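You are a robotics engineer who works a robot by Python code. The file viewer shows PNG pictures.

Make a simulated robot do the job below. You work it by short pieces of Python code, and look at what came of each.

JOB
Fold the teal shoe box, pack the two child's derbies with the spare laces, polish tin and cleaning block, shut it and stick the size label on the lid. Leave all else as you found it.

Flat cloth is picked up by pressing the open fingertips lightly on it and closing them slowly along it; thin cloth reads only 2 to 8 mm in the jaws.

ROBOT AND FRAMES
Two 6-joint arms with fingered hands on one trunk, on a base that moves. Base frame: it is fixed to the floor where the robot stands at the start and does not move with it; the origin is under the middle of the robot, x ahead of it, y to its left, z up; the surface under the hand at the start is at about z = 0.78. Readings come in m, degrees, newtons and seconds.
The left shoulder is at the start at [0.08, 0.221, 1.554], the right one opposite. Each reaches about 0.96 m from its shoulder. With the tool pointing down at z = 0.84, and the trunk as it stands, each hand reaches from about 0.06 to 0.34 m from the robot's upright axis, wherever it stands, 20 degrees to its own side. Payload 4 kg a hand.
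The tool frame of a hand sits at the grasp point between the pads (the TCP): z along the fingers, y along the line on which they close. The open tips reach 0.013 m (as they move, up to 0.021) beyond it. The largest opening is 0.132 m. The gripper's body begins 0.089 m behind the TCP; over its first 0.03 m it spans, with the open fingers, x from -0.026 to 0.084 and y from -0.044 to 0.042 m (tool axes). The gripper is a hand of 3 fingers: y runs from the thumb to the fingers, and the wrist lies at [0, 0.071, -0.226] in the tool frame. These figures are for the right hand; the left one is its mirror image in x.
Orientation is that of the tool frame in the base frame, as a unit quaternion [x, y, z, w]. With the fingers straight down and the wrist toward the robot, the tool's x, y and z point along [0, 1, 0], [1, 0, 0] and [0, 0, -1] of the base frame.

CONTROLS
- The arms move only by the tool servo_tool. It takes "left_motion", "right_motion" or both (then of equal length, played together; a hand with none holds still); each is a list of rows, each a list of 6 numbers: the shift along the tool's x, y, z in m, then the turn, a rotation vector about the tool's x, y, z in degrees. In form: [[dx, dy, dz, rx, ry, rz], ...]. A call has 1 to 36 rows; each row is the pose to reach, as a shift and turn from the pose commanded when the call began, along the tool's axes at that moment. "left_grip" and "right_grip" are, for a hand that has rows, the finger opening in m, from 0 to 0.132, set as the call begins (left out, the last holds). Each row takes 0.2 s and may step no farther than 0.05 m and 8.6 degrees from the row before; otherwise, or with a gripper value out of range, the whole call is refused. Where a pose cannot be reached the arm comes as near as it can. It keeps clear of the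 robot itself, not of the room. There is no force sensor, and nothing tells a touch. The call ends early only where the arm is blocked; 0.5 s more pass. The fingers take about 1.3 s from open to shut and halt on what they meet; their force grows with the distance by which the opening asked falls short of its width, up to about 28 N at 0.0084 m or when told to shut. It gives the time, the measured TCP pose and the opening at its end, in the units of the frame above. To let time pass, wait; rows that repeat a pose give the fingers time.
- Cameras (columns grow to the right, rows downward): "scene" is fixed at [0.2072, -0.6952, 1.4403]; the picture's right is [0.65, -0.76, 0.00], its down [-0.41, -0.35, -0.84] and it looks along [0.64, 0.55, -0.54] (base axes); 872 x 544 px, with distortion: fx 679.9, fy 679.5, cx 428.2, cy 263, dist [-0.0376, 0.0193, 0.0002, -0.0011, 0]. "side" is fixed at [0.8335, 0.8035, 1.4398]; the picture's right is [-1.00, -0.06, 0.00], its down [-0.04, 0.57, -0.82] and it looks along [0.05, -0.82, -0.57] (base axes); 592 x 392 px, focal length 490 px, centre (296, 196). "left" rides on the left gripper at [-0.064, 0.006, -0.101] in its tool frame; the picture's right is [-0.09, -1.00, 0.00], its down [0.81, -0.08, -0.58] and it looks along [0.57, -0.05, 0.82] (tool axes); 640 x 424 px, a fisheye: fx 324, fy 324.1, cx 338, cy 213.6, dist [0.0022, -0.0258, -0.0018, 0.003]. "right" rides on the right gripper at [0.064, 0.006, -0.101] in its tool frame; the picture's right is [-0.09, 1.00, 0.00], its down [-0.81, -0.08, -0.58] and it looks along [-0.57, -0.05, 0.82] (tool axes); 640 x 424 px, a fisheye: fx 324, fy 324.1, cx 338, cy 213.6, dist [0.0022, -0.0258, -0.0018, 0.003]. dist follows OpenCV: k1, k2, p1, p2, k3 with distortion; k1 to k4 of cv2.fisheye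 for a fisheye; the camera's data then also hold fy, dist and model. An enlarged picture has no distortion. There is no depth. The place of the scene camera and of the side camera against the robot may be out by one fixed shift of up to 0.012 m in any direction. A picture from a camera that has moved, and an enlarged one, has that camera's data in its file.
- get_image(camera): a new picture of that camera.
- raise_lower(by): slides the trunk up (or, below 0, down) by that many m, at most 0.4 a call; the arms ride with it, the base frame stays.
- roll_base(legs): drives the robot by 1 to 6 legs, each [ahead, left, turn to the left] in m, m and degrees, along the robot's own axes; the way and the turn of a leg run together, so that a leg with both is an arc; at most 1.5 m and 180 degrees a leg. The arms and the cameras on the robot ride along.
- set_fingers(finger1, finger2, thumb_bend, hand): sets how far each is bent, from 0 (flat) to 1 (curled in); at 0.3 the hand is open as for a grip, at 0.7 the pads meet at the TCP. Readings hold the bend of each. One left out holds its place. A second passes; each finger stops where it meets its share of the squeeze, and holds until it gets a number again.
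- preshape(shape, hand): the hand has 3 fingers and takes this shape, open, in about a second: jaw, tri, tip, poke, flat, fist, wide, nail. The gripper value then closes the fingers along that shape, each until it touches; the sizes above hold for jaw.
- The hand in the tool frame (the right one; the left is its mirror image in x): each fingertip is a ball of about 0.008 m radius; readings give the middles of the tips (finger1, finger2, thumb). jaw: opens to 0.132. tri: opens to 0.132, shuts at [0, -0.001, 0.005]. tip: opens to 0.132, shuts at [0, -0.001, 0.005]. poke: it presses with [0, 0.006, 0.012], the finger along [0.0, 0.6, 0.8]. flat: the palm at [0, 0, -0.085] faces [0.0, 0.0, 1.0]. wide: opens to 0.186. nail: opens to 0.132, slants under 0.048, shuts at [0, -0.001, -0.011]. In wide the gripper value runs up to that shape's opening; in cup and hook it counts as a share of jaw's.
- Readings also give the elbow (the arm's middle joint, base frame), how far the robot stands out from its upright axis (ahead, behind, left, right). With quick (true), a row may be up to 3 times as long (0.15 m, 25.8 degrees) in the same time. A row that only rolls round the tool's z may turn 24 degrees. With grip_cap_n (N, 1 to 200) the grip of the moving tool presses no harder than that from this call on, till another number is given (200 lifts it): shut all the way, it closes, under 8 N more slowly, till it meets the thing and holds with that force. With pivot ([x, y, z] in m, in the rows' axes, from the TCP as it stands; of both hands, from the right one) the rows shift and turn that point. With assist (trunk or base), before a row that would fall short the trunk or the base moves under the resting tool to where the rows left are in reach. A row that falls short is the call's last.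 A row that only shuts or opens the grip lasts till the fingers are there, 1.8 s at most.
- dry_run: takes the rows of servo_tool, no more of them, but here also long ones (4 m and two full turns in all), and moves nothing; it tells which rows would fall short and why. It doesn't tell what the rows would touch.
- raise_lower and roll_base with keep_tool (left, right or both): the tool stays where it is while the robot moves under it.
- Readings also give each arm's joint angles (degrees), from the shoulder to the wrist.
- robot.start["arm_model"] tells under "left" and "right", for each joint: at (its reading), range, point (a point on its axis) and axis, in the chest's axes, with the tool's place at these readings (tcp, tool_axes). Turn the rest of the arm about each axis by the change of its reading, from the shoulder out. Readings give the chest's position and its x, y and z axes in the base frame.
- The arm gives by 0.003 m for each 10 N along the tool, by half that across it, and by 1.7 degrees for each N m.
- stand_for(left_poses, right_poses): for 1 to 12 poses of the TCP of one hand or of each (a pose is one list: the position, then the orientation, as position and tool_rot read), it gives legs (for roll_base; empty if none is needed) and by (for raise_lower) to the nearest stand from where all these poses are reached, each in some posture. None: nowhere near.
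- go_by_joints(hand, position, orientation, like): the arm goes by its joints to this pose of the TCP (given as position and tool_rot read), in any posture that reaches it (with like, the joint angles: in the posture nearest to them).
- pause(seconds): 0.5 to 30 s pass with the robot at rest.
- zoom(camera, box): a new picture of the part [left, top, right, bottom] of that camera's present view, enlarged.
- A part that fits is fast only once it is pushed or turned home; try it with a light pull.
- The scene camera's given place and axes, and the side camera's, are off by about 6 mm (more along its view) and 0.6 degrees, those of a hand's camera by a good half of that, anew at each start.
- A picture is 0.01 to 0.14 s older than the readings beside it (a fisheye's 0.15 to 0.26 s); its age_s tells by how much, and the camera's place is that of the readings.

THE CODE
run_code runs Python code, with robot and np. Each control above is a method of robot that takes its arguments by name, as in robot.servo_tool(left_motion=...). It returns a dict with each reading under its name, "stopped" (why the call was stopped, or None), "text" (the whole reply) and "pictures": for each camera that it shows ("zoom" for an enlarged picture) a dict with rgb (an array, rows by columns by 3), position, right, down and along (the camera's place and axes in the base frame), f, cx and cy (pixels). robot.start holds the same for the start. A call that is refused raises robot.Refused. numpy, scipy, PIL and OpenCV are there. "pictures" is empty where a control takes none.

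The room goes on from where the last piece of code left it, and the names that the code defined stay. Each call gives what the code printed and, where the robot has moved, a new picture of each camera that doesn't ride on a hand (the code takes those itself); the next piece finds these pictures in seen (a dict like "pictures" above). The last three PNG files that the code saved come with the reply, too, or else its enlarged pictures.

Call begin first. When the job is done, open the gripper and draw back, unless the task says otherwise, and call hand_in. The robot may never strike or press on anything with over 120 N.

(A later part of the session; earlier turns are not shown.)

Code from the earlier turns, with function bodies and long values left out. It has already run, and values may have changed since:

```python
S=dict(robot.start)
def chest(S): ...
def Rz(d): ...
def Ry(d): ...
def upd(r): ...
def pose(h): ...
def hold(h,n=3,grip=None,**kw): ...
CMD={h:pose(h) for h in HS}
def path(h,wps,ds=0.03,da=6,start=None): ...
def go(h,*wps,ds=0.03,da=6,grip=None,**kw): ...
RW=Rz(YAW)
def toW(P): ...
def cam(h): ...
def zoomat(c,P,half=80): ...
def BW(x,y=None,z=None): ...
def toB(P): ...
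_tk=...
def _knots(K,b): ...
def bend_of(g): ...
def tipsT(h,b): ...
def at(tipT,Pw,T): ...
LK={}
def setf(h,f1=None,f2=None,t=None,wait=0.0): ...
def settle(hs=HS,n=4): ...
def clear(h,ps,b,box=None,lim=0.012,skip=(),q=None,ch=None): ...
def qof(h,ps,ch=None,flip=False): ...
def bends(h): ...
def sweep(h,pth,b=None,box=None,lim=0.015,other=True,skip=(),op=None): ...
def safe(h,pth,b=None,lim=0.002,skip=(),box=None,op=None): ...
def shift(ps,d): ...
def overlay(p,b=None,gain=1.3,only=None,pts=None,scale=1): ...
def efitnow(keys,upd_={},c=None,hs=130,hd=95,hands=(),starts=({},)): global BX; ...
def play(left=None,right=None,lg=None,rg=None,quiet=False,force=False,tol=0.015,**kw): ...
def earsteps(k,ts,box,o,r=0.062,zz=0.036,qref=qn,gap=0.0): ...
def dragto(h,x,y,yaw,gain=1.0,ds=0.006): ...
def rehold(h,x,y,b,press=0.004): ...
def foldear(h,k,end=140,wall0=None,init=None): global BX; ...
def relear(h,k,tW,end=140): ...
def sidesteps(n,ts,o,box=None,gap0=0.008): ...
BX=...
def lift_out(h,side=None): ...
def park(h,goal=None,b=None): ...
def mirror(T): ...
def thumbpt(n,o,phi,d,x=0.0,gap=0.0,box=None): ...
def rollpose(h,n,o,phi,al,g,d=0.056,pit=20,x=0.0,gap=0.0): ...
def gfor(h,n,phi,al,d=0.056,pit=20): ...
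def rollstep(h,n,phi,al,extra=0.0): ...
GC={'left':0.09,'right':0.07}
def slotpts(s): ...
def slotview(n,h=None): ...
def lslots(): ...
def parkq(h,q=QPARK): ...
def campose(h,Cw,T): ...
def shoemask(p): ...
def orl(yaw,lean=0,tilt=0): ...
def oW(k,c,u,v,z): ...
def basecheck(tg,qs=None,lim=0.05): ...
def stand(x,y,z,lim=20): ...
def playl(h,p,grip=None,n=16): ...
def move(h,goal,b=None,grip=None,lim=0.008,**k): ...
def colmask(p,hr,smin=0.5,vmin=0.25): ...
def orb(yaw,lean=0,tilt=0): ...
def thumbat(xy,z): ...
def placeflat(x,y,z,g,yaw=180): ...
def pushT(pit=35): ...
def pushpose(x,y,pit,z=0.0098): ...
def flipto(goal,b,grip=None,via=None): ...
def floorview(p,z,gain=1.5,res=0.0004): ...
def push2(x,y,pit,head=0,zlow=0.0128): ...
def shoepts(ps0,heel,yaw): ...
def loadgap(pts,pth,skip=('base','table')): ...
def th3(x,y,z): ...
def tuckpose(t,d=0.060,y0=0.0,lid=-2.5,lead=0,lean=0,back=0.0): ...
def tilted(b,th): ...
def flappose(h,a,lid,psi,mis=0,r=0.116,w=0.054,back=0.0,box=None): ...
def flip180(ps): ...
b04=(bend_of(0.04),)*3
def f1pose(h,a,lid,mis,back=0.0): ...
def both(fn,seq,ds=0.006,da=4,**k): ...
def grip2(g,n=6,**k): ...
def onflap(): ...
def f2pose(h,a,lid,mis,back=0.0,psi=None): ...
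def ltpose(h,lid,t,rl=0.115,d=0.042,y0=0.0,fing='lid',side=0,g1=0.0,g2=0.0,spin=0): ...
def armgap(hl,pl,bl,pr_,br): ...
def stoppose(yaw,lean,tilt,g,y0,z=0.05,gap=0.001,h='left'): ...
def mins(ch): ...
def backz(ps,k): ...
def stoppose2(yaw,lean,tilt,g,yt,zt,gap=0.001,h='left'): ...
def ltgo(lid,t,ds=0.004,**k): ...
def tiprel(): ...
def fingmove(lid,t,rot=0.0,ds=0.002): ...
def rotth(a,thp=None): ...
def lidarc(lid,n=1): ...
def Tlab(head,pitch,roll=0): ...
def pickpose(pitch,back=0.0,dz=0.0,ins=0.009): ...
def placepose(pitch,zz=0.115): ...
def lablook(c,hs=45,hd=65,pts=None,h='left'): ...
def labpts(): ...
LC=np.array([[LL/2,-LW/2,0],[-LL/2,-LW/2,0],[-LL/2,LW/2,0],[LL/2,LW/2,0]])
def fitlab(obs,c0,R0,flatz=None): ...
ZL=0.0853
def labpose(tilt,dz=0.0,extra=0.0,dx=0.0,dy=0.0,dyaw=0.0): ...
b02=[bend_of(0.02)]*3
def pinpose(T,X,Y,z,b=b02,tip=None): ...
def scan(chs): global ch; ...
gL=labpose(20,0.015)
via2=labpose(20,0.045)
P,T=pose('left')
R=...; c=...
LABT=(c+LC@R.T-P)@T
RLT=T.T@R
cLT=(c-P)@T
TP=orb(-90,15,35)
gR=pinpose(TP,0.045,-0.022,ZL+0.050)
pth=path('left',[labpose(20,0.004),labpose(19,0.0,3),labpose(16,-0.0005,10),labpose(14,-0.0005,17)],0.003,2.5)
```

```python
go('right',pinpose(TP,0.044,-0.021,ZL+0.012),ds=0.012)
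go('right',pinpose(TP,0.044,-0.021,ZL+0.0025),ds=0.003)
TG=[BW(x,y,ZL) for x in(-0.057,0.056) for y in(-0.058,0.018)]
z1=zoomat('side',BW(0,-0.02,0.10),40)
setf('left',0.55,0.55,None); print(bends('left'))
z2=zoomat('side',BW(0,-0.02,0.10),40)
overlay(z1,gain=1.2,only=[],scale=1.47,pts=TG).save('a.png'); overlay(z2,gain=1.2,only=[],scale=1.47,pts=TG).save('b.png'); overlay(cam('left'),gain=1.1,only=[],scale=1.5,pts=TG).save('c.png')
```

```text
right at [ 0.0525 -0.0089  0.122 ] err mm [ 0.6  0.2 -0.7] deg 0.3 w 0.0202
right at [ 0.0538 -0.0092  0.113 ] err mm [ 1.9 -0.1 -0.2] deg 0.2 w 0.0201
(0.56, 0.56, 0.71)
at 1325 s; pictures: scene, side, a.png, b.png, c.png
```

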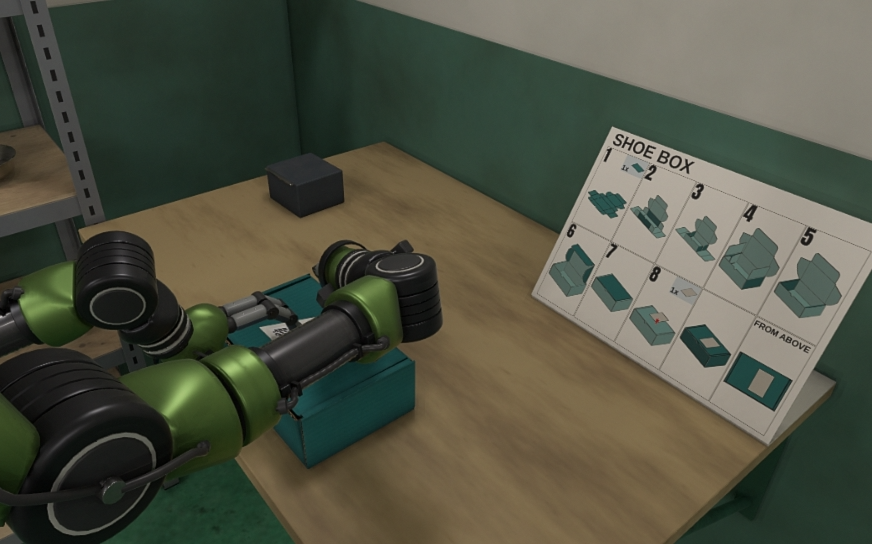

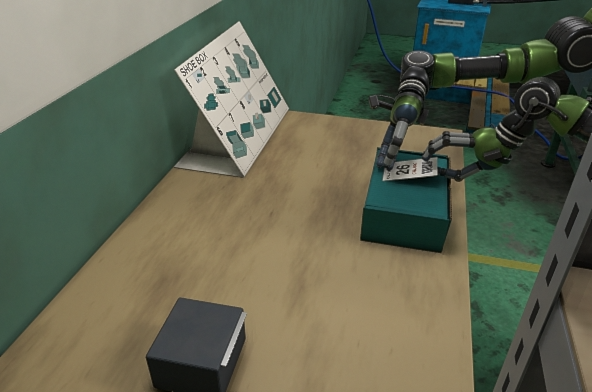

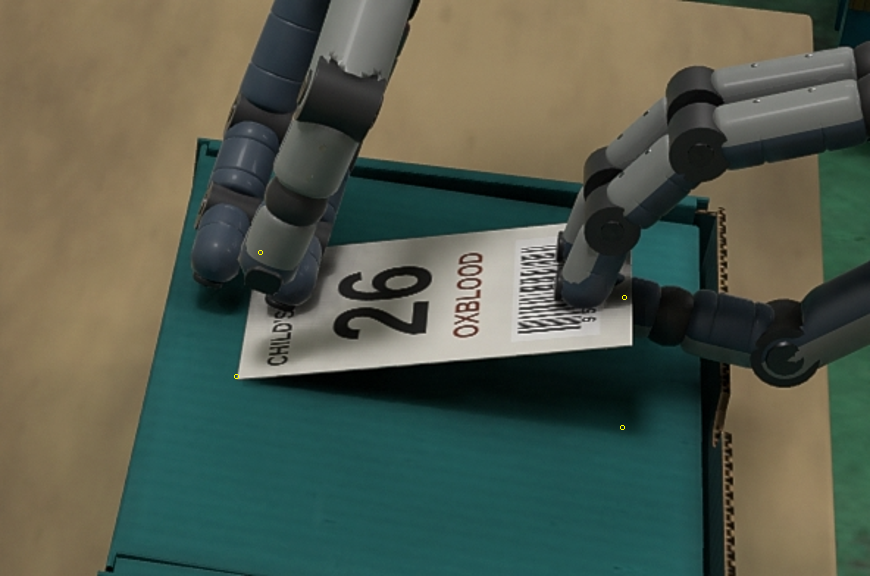

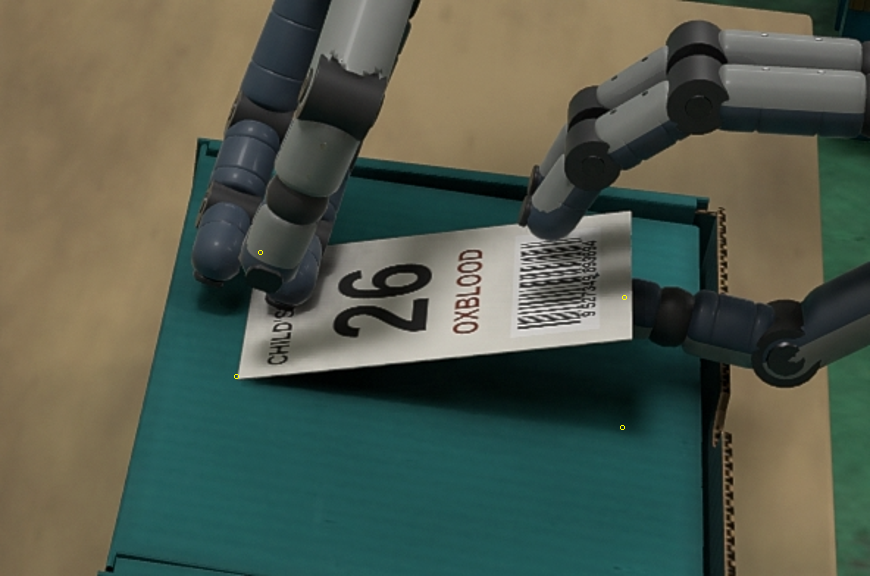

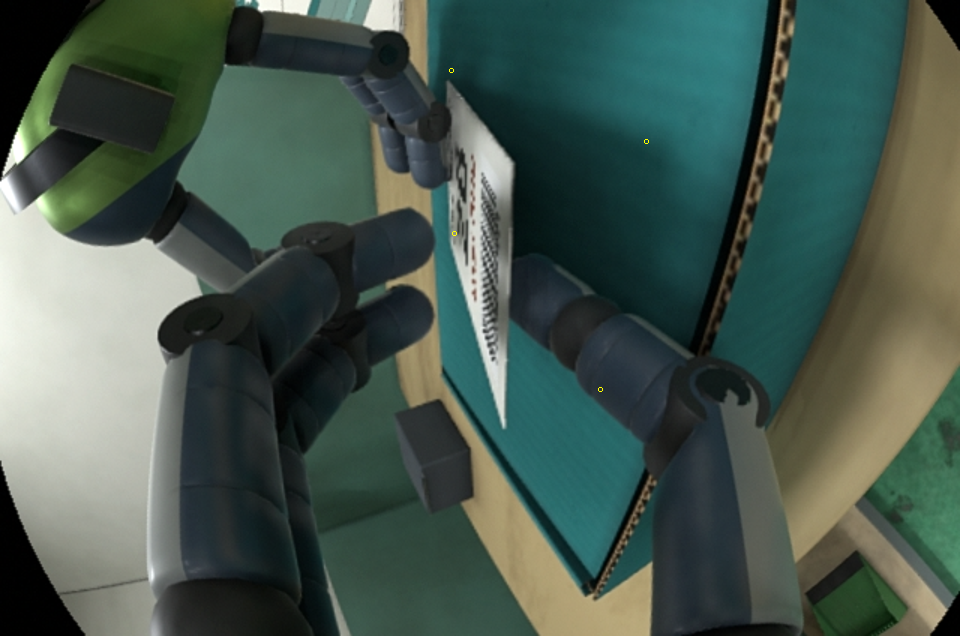

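```python
go('right',pinpose(TP,0.044,-0.021,ZL+0.001),ds=0.003)
z1=zoomat('side',BW(0,-0.02,0.10),40)
go('left',shift(CMD['left'],[-0.007,0,0.0]),ds=0.002)
z2=zoomat('side',BW(0,-0.02,0.10),40)
overlay(z1,gain=1.2,only=[],scale=1.47,pts=TG).save('a.png'); overlay(z2,gain=1.2,only=[],scale=1.47,pts=TG).save('b.png'); overlay(cam('left'),gain=1.1,only=[],scale=1.5,pts=TG).save('c.png'); print(bends('right'))
```

```text
right at [ 0.0537 -0.0079  0.1131] err mm [1.9 1.1 1.4] deg 0.2 w 0.0202
left at [-0.0547 -0.0204  0.1134] err mm [-1.1  0.   2.2] deg 0.6 w 0.0254
(0.64, 0.63, 0.64)
at 1327 s; pictures: scene, side, a.png, b.png, c.png
```

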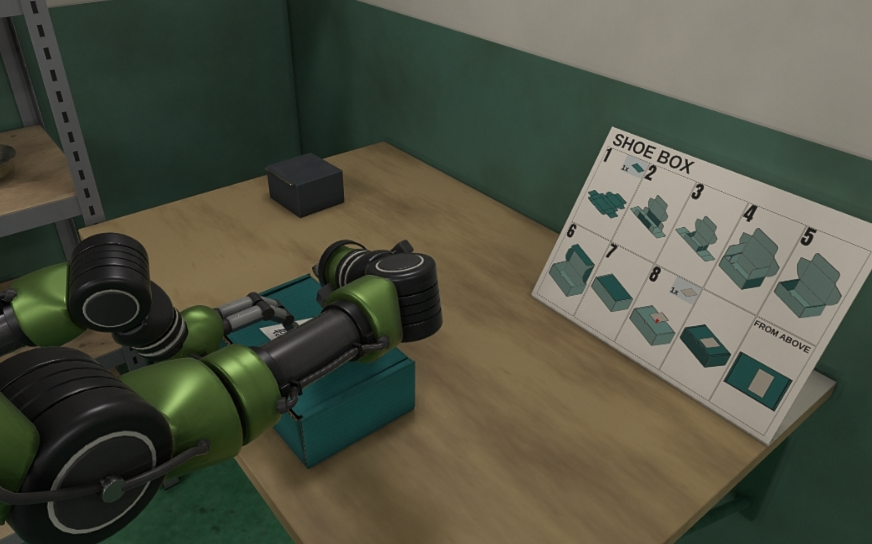

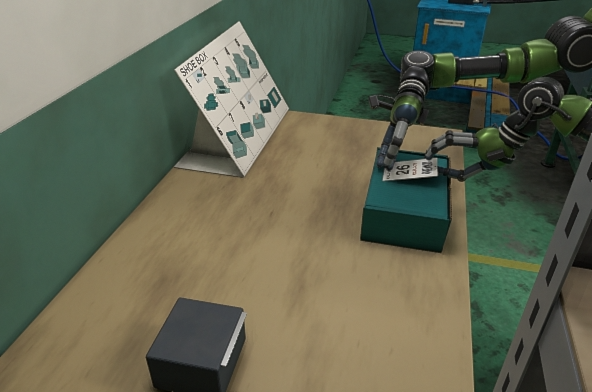

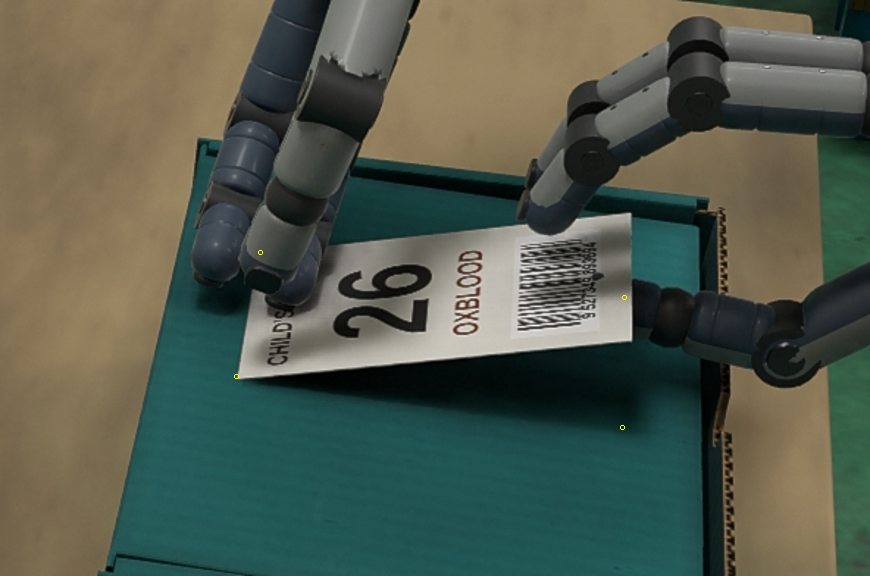

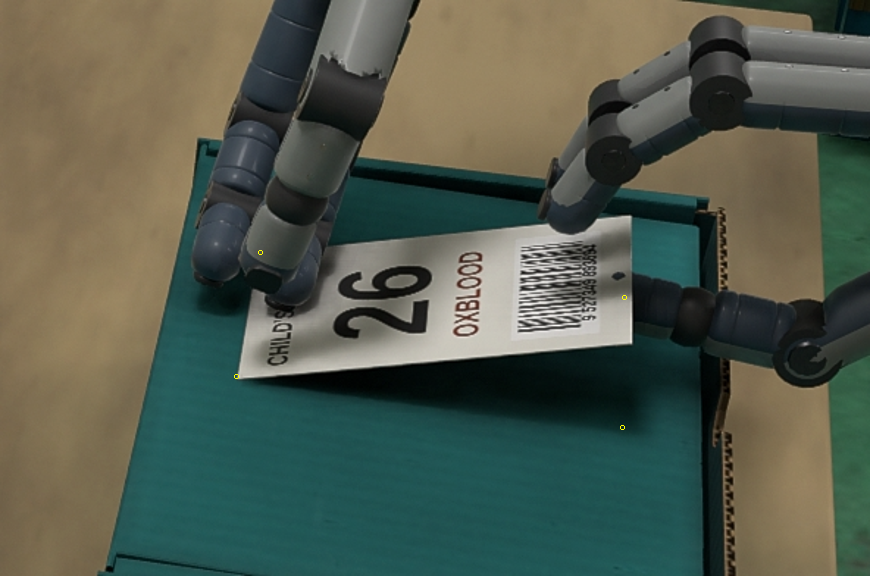

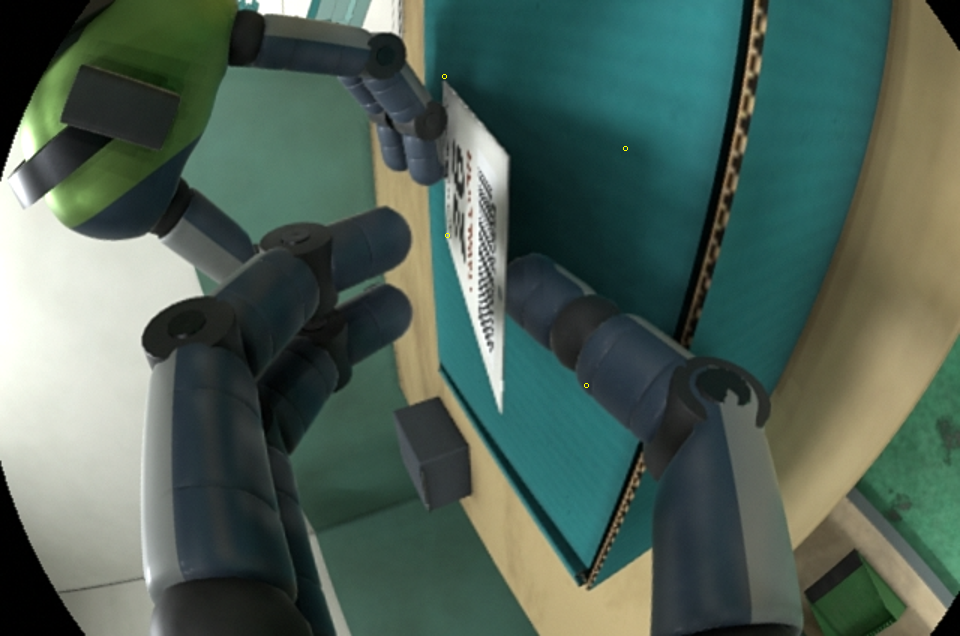

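```python
go('left',shift(CMD['left'],[-0.022,0,0.0]),ds=0.002)
upd(robot.pause(seconds=0.6))
z2=zoomat('side',BW(0,-0.02,0.10),40)
overlay(z2,gain=1.2,only=[],scale=1.47,pts=TG).save('b.png'); overlay(cam('left'),gain=1.1,only=[],scale=1.5,pts=TG).save('c.png'); print(bends('right'))
```

```text
left at [-0.0761 -0.0191  0.1128] err mm [-0.5  1.4  1.6] deg 0.6 w 0.026
(0.64, 0.63, 0.64)
at 1331 s; pictures: scene, side, b.png, c.png
```

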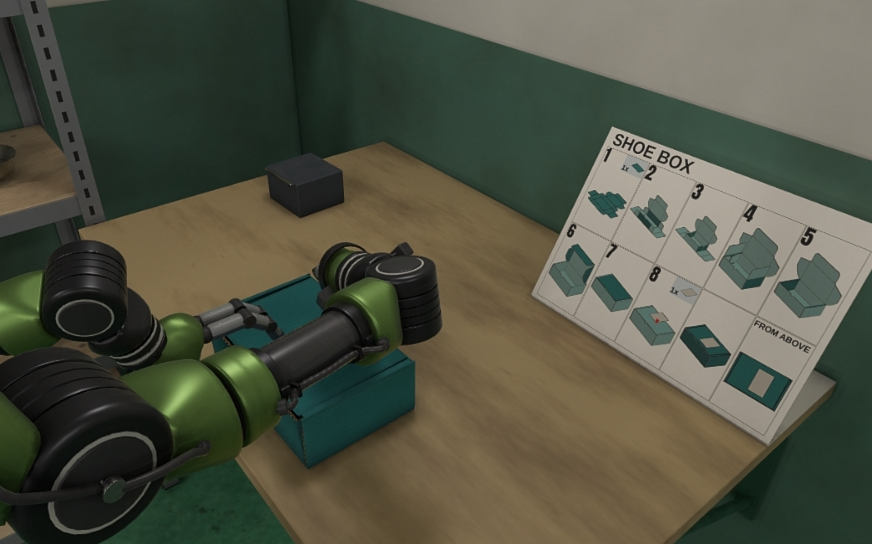

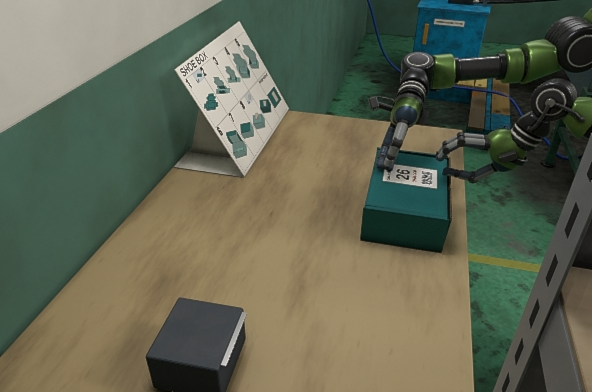

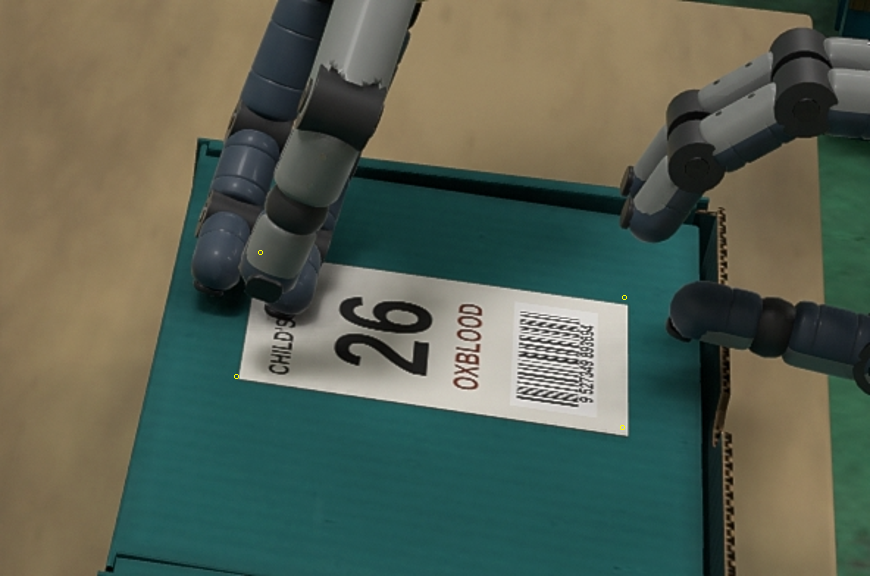

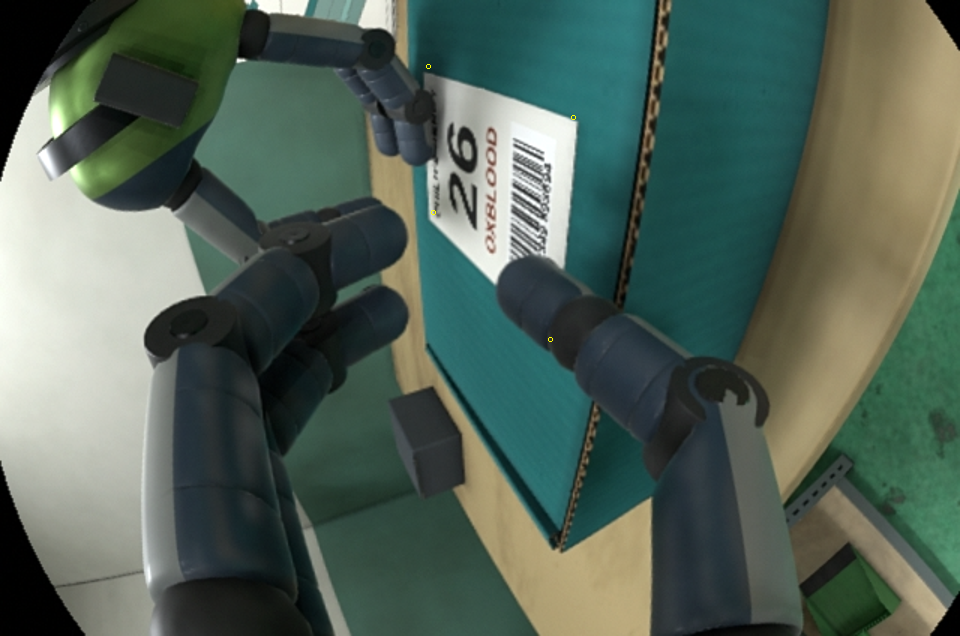

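```python
go('left',shift(CMD['left'],[-0.02,0,0.03]),ds=0.008)
goalL=(BW(-0.02,0.24,0.22),orb(90,-35,10)); print(qof('left',goalL)[1])
move('left',goalL,grip=0.04,lim=0.012,want=0.025,b=b04); GC['left']=0.04
go('right',shift(CMD['right'],[0,0,0.035]),ds=0.008)
TQ=orb(-90,3,-2); bq=[bend_of(0.004)]*3
def zlid(X): return 0.0862-(0.082-X)*0.0175
def prpose(X,Y,dz):
    tt=tipsT('right',bq); low=(tt@TQ.T)[:,2].min()-0.0083; c=(tt.mean(0))@TQ.T
    p=BW(X,Y,zlid(X)+dz); return (np.array([p[0]-c[0],p[1]-c[1],p[2]-low]),TQ)
print([round(qof('right',prpose(X,Y,dz))[1]) for X in(-0.04,0.04) for Y in(-0.045,0.005) for dz in(0,0.02)])
go('right',prpose(0,-0.02,0.03),ds=0.015,grip=0.004); GC['right']=0.004; settle('right',2)
for dz in(0.004,0.0,-0.002,-0.004):
    go('right',prpose(0,-0.02,dz),ds=0.004); print(dz,bends('right'))
lablook(BW(0,-0.02,0.09),hs=70,hd=45,pts=TG,h='right')
```

```text
left at [-0.0966 -0.0183  0.1426] err mm [-1.   2.2  1.4] deg 0.7 w 0.026
7.9634637212549535
sweep left n 16 mg 8 {}
left at [-0.0194  0.241   0.2218] err mm [0.6 1.  1.8] deg 0.5 w 0.0397
right at [ 0.0535 -0.0077  0.1463] err mm [ 1.6  1.4 -0.4] deg 0.2 w 0.0204
[31, 28, 35, 33, 20, 24, 6, 13]
right at [ 0.0002 -0.0168  0.1274] err mm [ 0.4  0.  -0.9] deg 0.4 w 0.0038
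settle {'right': [0.7, 0.3, 0.8]}
right at [ 0.0008 -0.0167  0.1035] err mm [1.1 0.2 1.2] deg 0.5 w 0.0036
0.004 (0.6900000000000001, 0.68, 0.6900000000000001)
right at [ 0.0004 -0.0163  0.0985] err mm [0.6 0.6 0.2] deg 0.3 w 0.0036
0.0 (0.6900000000000001, 0.68, 0.6900000000000001)
right at [ 0.0005 -0.0158  0.098 ] err mm [0.7 1.  1.7] deg 0.4 w 0.0037
-0.002 (0.6900000000000001, 0.68, 0.6900000000000001)
right at [ 0.0008 -0.0162  0.0991] err mm [1.  0.7 4.8] deg 0.5 w 0.0036
-0.004 (0.6900000000000001, 0.68, 0.6900000000000001)
at 1347 s; pictures: scene, side, a.png, b.png, c.png
```

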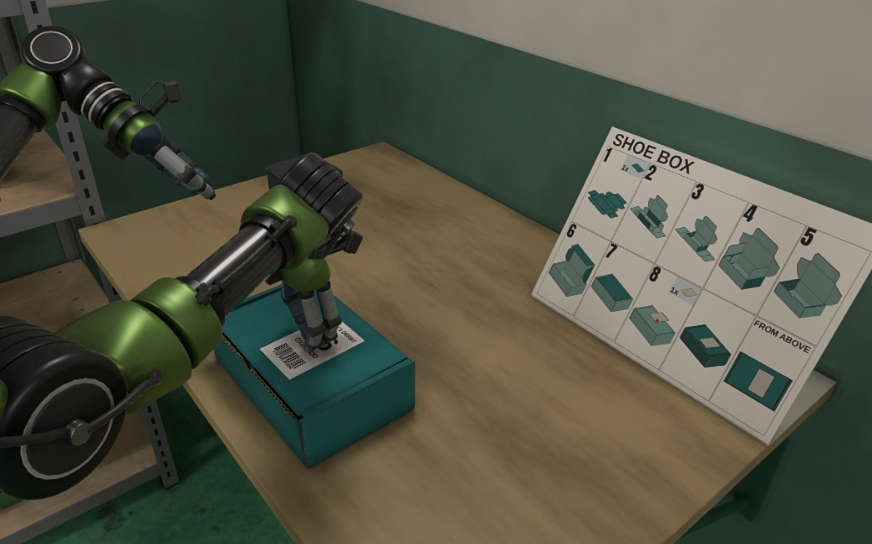

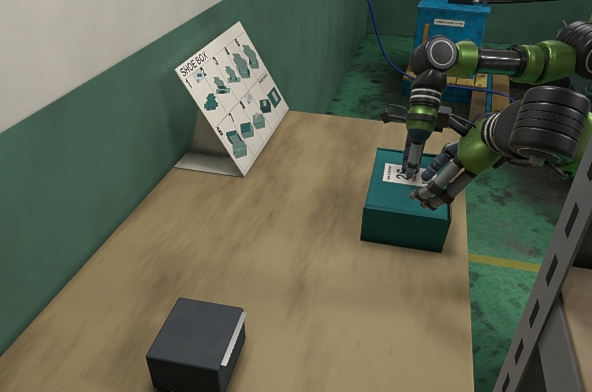

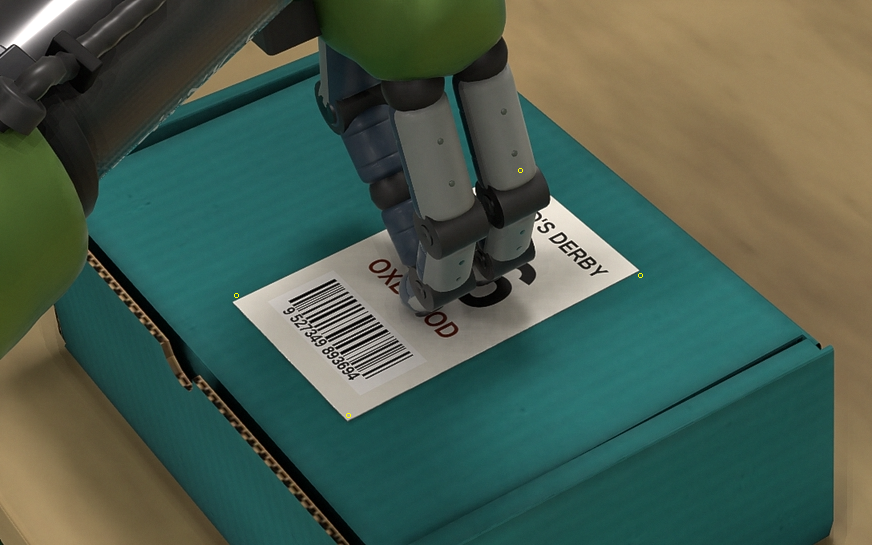

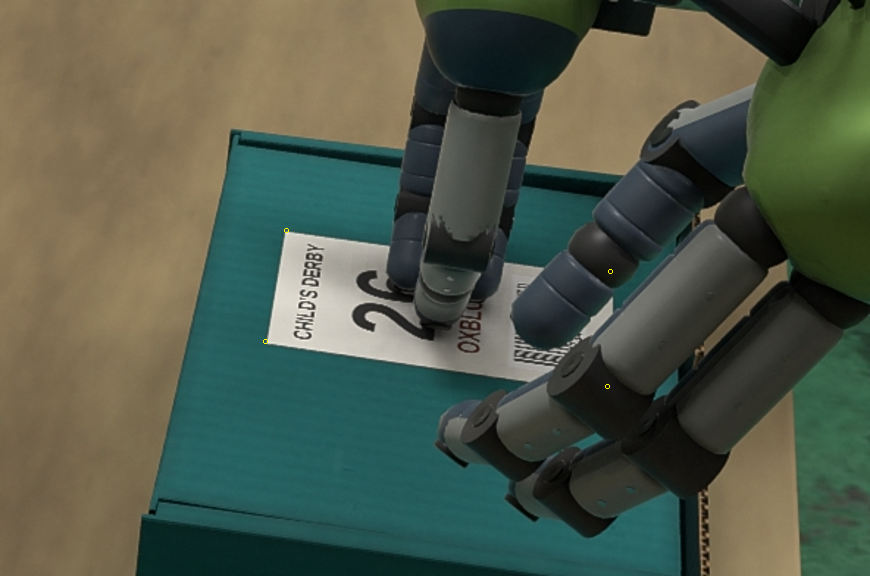

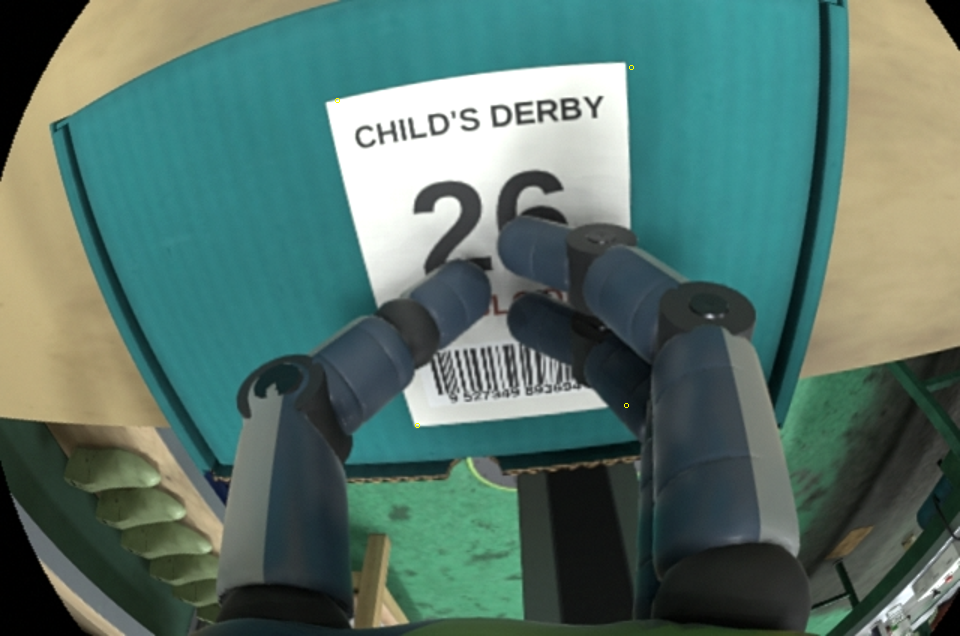

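```python
hold('right',4)
cur=(0,-0.02)
go('right',prpose(*cur,0.008),ds=0.005,quiet=True)
grid=[(0.013,-0.02),(0.038,-0.02),(0.038,0.0),(0.013,0.0),(-0.013,0.0),(-0.038,0.0),(-0.038,-0.02),(-0.013,-0.02),(-0.013,-0.044),(-0.038,-0.044),(0.013,-0.044),(0.038,-0.044)]
for X,Y in grid:
    pth=path('right',[prpose(X,Y,0.008)],0.012,5)+[prpose(X,Y,d) for d in(0.008,0.003,0.0,-0.002,-0.0038,-0.0038,-0.0038,-0.0038)]
    play(right=pth,quiet=True); e=((pose('right')[0]-CMD['right'][0])@RW*1000).round(1); print(X,Y,e)
    go('right',prpose(X,Y,0.008),ds=0.005,quiet=True)
go('right',prpose(0.02,-0.04,0.05),ds=0.015)
lablook(BW(0,-0.02,0.09),hs=80,hd=55,pts=TG,h='right')
```

```text
0.013 -0.02 [0.9 0.6 4.2]
0.038 -0.02 [0.7 0.6 3.8]
0.038 0.0 [1.3 1.9 3.7]
0.013 0.0 [0.8 1.3 3.3]
-0.013 0.0 [0.7 2.4 3. ]
-0.038 0.0 [0.1 2.1 3.4]
-0.038 -0.02 [-1.2  1.7  4. ]
-0.013 -0.02 [-0.4  0.4  4.8]
-0.013 -0.044 [ 0.7 -0.1  4.2]
-0.038 -0.044 [-1.2  1.3  4.7]
0.013 -0.044 [0.5 0.9 3.9]
0.038 -0.044 [0.8 0.4 4.1]
right at [ 0.0204 -0.0355  0.1485] err mm [ 0.6  1.4 -0.2] deg 0.3 w 0.0044
at 1393 s; pictures: scene, side, a.png, b.png, c.png
```

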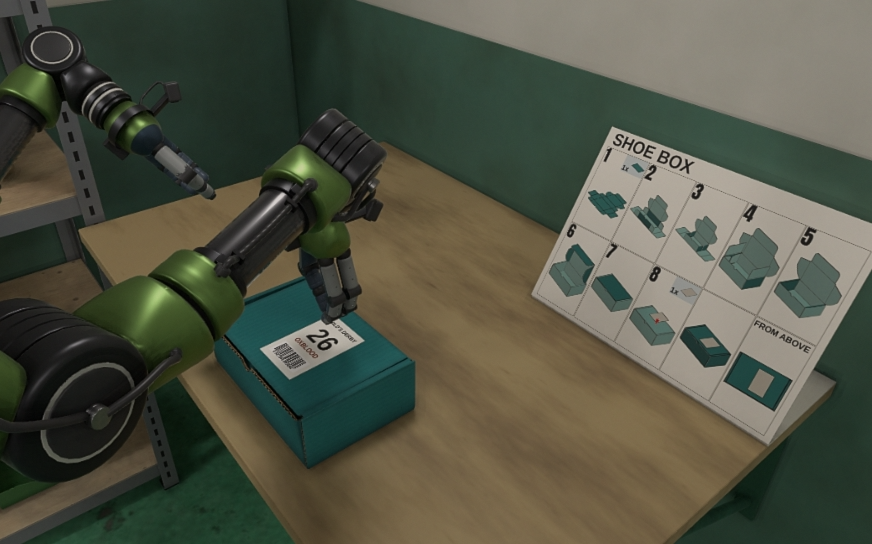

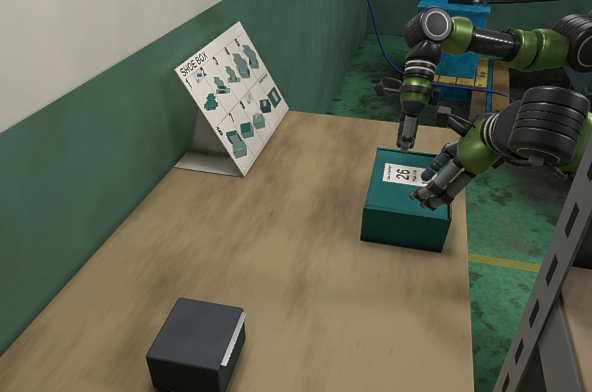

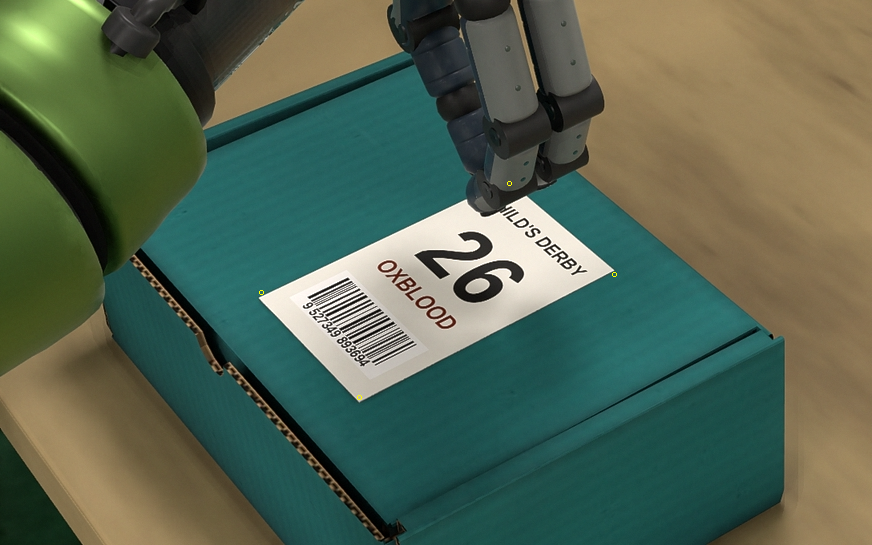

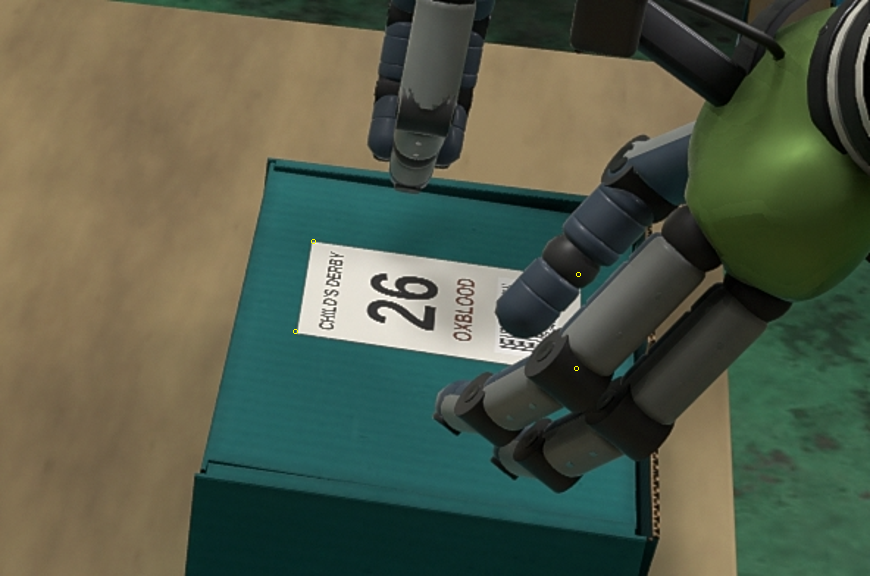

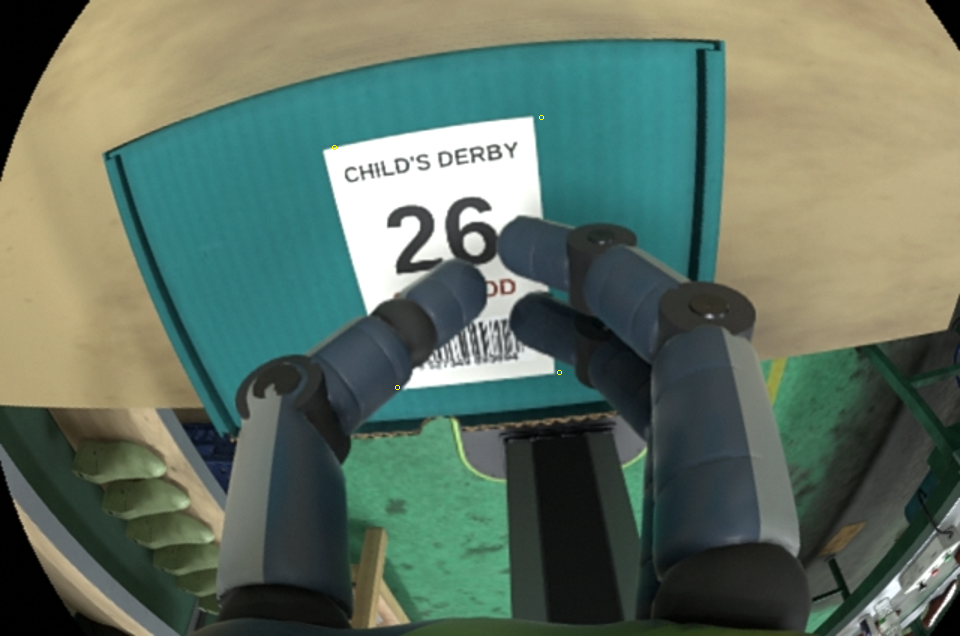

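```python
c=BW(0,-0.02,0.085)
go('right',prpose(0.0,-0.02,0.008),ds=0.015,quiet=True)
go('right',prpose(0.0,-0.02,-0.0008),ds=0.003)
za=zoomat('scene',c,70)
go('right',prpose(0.008,-0.02,-0.0008),ds=0.002)
zb=zoomat('scene',c,70)
go('right',prpose(0.008,-0.02,0.03),ds=0.006)
zc=zoomat('scene',c,70)
for z,n in((za,'a.png'),(zb,'b.png'),(zc,'c.png')): overlay(z,gain=1.5,only=[],pts=TG).save(n)
```

```text
right at [ 0.001  -0.0156  0.0996] err mm [1.2 1.2 2.1] deg 0.3 w 0.0046
right at [ 0.0077 -0.0154  0.0994] err mm [-0.1  1.4  1.7] deg 0.4 w 0.0042
right at [ 0.0082 -0.0163  0.1297] err mm [0.4 0.5 1.2] deg 0.4 w 0.0053
at 1399 s; pictures: scene, side, a.png, b.png, c.png
```

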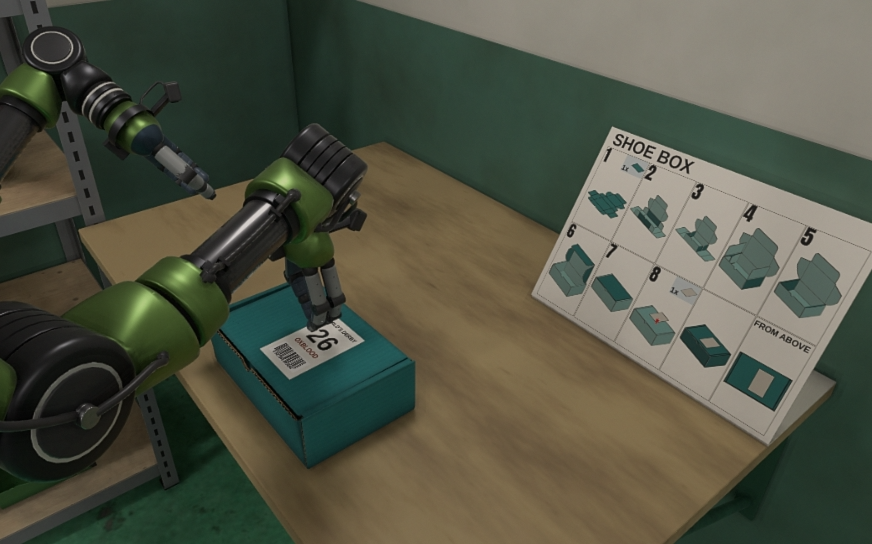

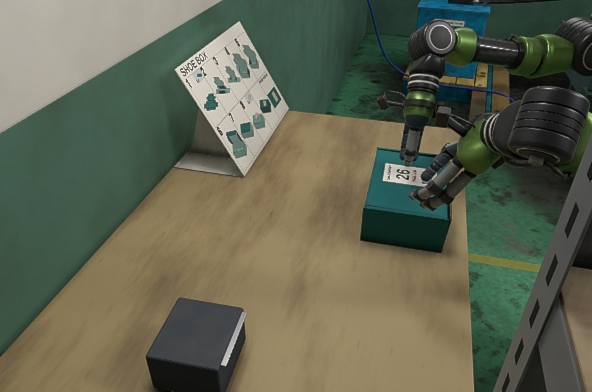

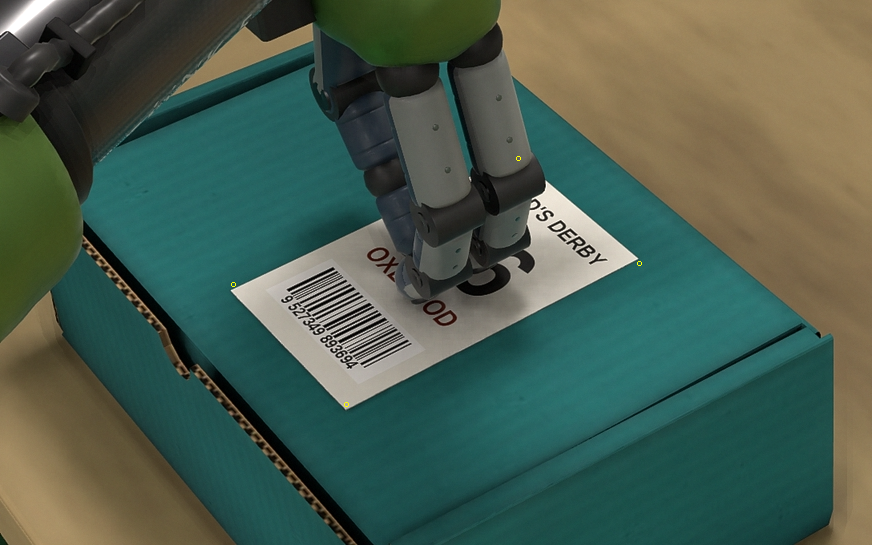

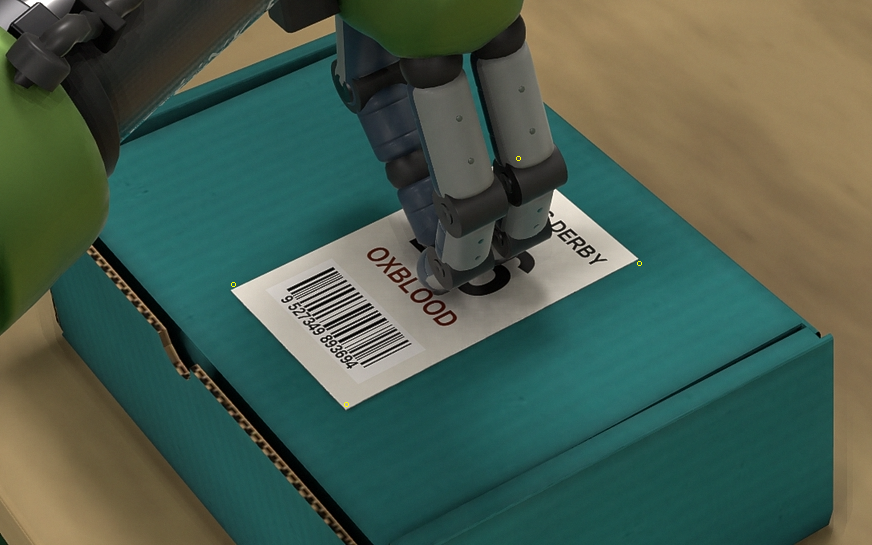

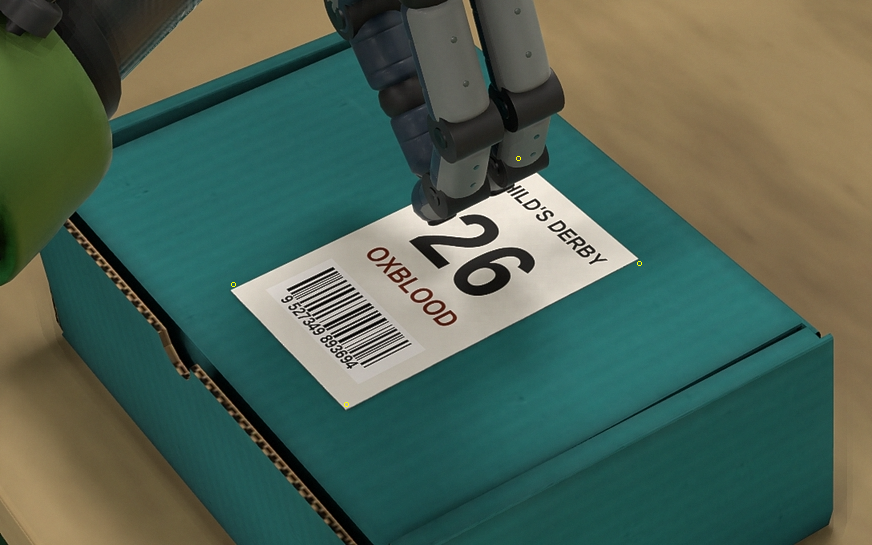

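```python
ch=chest(S); b05=[bend_of(0.06)]*3
print(_knots(_tk,b05[2]))
res=[]
for yaw in(-90,-110,-130,-150):
  for le in(0,10,20):
    for ti in(-35,-45,-55):
        T=orb(yaw,le,ti); ps=at(tipsT('right',b05)[2],BW(0,-0.02,zlid(0)+0.0086),T); q,m=qof('right',ps); m2=qof('right',shift(ps,[0,0,0.04]))[1]
        res.append((round(min(m,m2)),yaw,le,ti,armgap('left',CMD['left'],b04,ps,b05),clear('right',ps,b05,lim=0.008,q=q),q.round()))
res.sort(key=lambda r:-r[0]); [print(r) for r in res[:8]]
res=[]
for yaw in(90,110,130,150):
  for le in(0,-10,-20):
    for ti in(-35,-45,-55):
        T=orb(yaw,le,ti); ps=at(tipsT('left',b05)[2],BW(0,-0.02,zlid(0)+0.0086),T); q,m=qof('left',ps); m2=qof('left',shift(ps,[0,0,0.04]))[1]
        res.append((round(min(m,m2)),yaw,le,ti,clear('left',ps,b05,lim=0.008,q=q),q.round()))
res.sort(key=lambda r:-r[0]); [print(r) for r in res[:4]]
```

```text
[[-55.6364 -47.0909]
 [-46.9545 -19.5455]
 [-39.0455   4.    ]]
(29, -90, 20, -35, 112, {'lid': (-1, 'th.3tip')}, array([-36.,  38.,  -0.,  61.,  -7., -79., 124.]))
(26, -90, 20, -45, 74, {'lid': (-1, 'th.3tip')}, array([-39.,  44.,  -0.,  48., -17., -79., 130.]))
(26, -110, 20, -35, 90, {'lid': (-1, 'th.3tip')}, array([-37.,  45.,  -0.,  48., -14., -78., 146.]))
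(25, -90, 10, -35, 112, {'lid': (-1, 'th.3tip')}, array([-34.,  45.,  -0.,  49.,  -1., -83., 123.]))
(15, -110, 10, -35, 108, {'lid': (-1, 'th.3tip')}, array([-34.,  52.,  -0.,  37.,  -5., -79., 143.]))
(8, -90, 10, -45, 75, {'lid': (-1, 'th.3tip')}, array([-37.,  55.,  -0.,  30., -10., -79., 128.]))
(3, -130, 20, -35, 73, {'lid': (-1, 'th.3tip')}, array([-37.,  57.,  -0.,  25., -19., -73., 169.]))
(1, -90, 0, -35, 119, {'lid': (-1, 'th.3tip')}, array([-32.,  59.,  -0.,  23.,   4., -80., 120.]))
(22, 110, -20, -35, {'lid': (-1, 'th.3tip')}, array([-21.,  27.,  -0.,  78., -10., -87., 130.]))
(21, 90, -20, -35, {'lid': (-1, 'th.3tip')}, array([-19.,  23.,  -0.,  85.,  -2., -88., 109.]))
(21, 90, -20, -45, {'lid': (-1, 'th.3tip')}, array([-23.,  26.,  -0.,  79., -13., -89., 113.]))
(21, 130, -20, -35, {'lid': (-1, 'th.3tip')}, array([-22.,  33.,  -0.,  69., -15., -88., 150.]))
at 1399 s; pictures: none, as the robot has not moved
```

```python
TT=orb(-90,20,-40)
def thp(X,Y,dz): return at(tipsT('right',b05)[2],BW(X,Y,zlid(X)+0.0086+dz),TT)
go('right',shift(CMD['right'],[0,0,0.02]),ds=0.02,grip=0.06); GC['right']=0.06
move('right',thp(0,-0.02,0.03),b05,lim=0.012,want=0.02); settle('right',2)
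for dz in(0.004,0.0,-0.0015,-0.003): go('right',thp(0,-0.02,dz),ds=0.004)
za=zoomat('scene',c,70)
go('right',thp(0.006,-0.02,-0.003),ds=0.0015)
zb=zoomat('scene',c,70)
for z,n in((za,'a.png'),(zb,'b.png')): overlay(z,gain=1.5,only=[],pts=TG).save(n)
overlay(zoomat('side',c,50),gain=1.2,only=[],scale=1.47,pts=TG).save('c.png')
```

```text
right at [ 0.0084 -0.0172  0.1481] err mm [ 0.6 -0.4 -0.4] deg 0.4 w 0.0588
sweep right n 7 mg 31 {}
right at [-0.0099 -0.046   0.151 ] err mm [-0.3  1.3  1.2] deg 0.3 w 0.06
settle {'right': [0.1, -0.3, -0.2]}
right at [-0.0093 -0.0468  0.126 ] err mm [0.4 0.5 2.2] deg 0.3 w 0.06
right at [-0.0091 -0.0463  0.1228] err mm [0.5 1.1 3. ] deg 0.2 w 0.0596
right at [-0.0096 -0.046   0.1206] err mm [-0.   1.4  2.3] deg 0.2 w 0.0588
right at [-0.0096 -0.0455  0.1204] err mm [-0.   1.9  3.6] deg 0.4 w 0.0582
right at [-0.0046 -0.0456  0.1204] err mm [-1.   1.7  3.5] deg 0.3 w 0.0582
at 1408 s; pictures: scene, side, a.png, b.png, c.png
```

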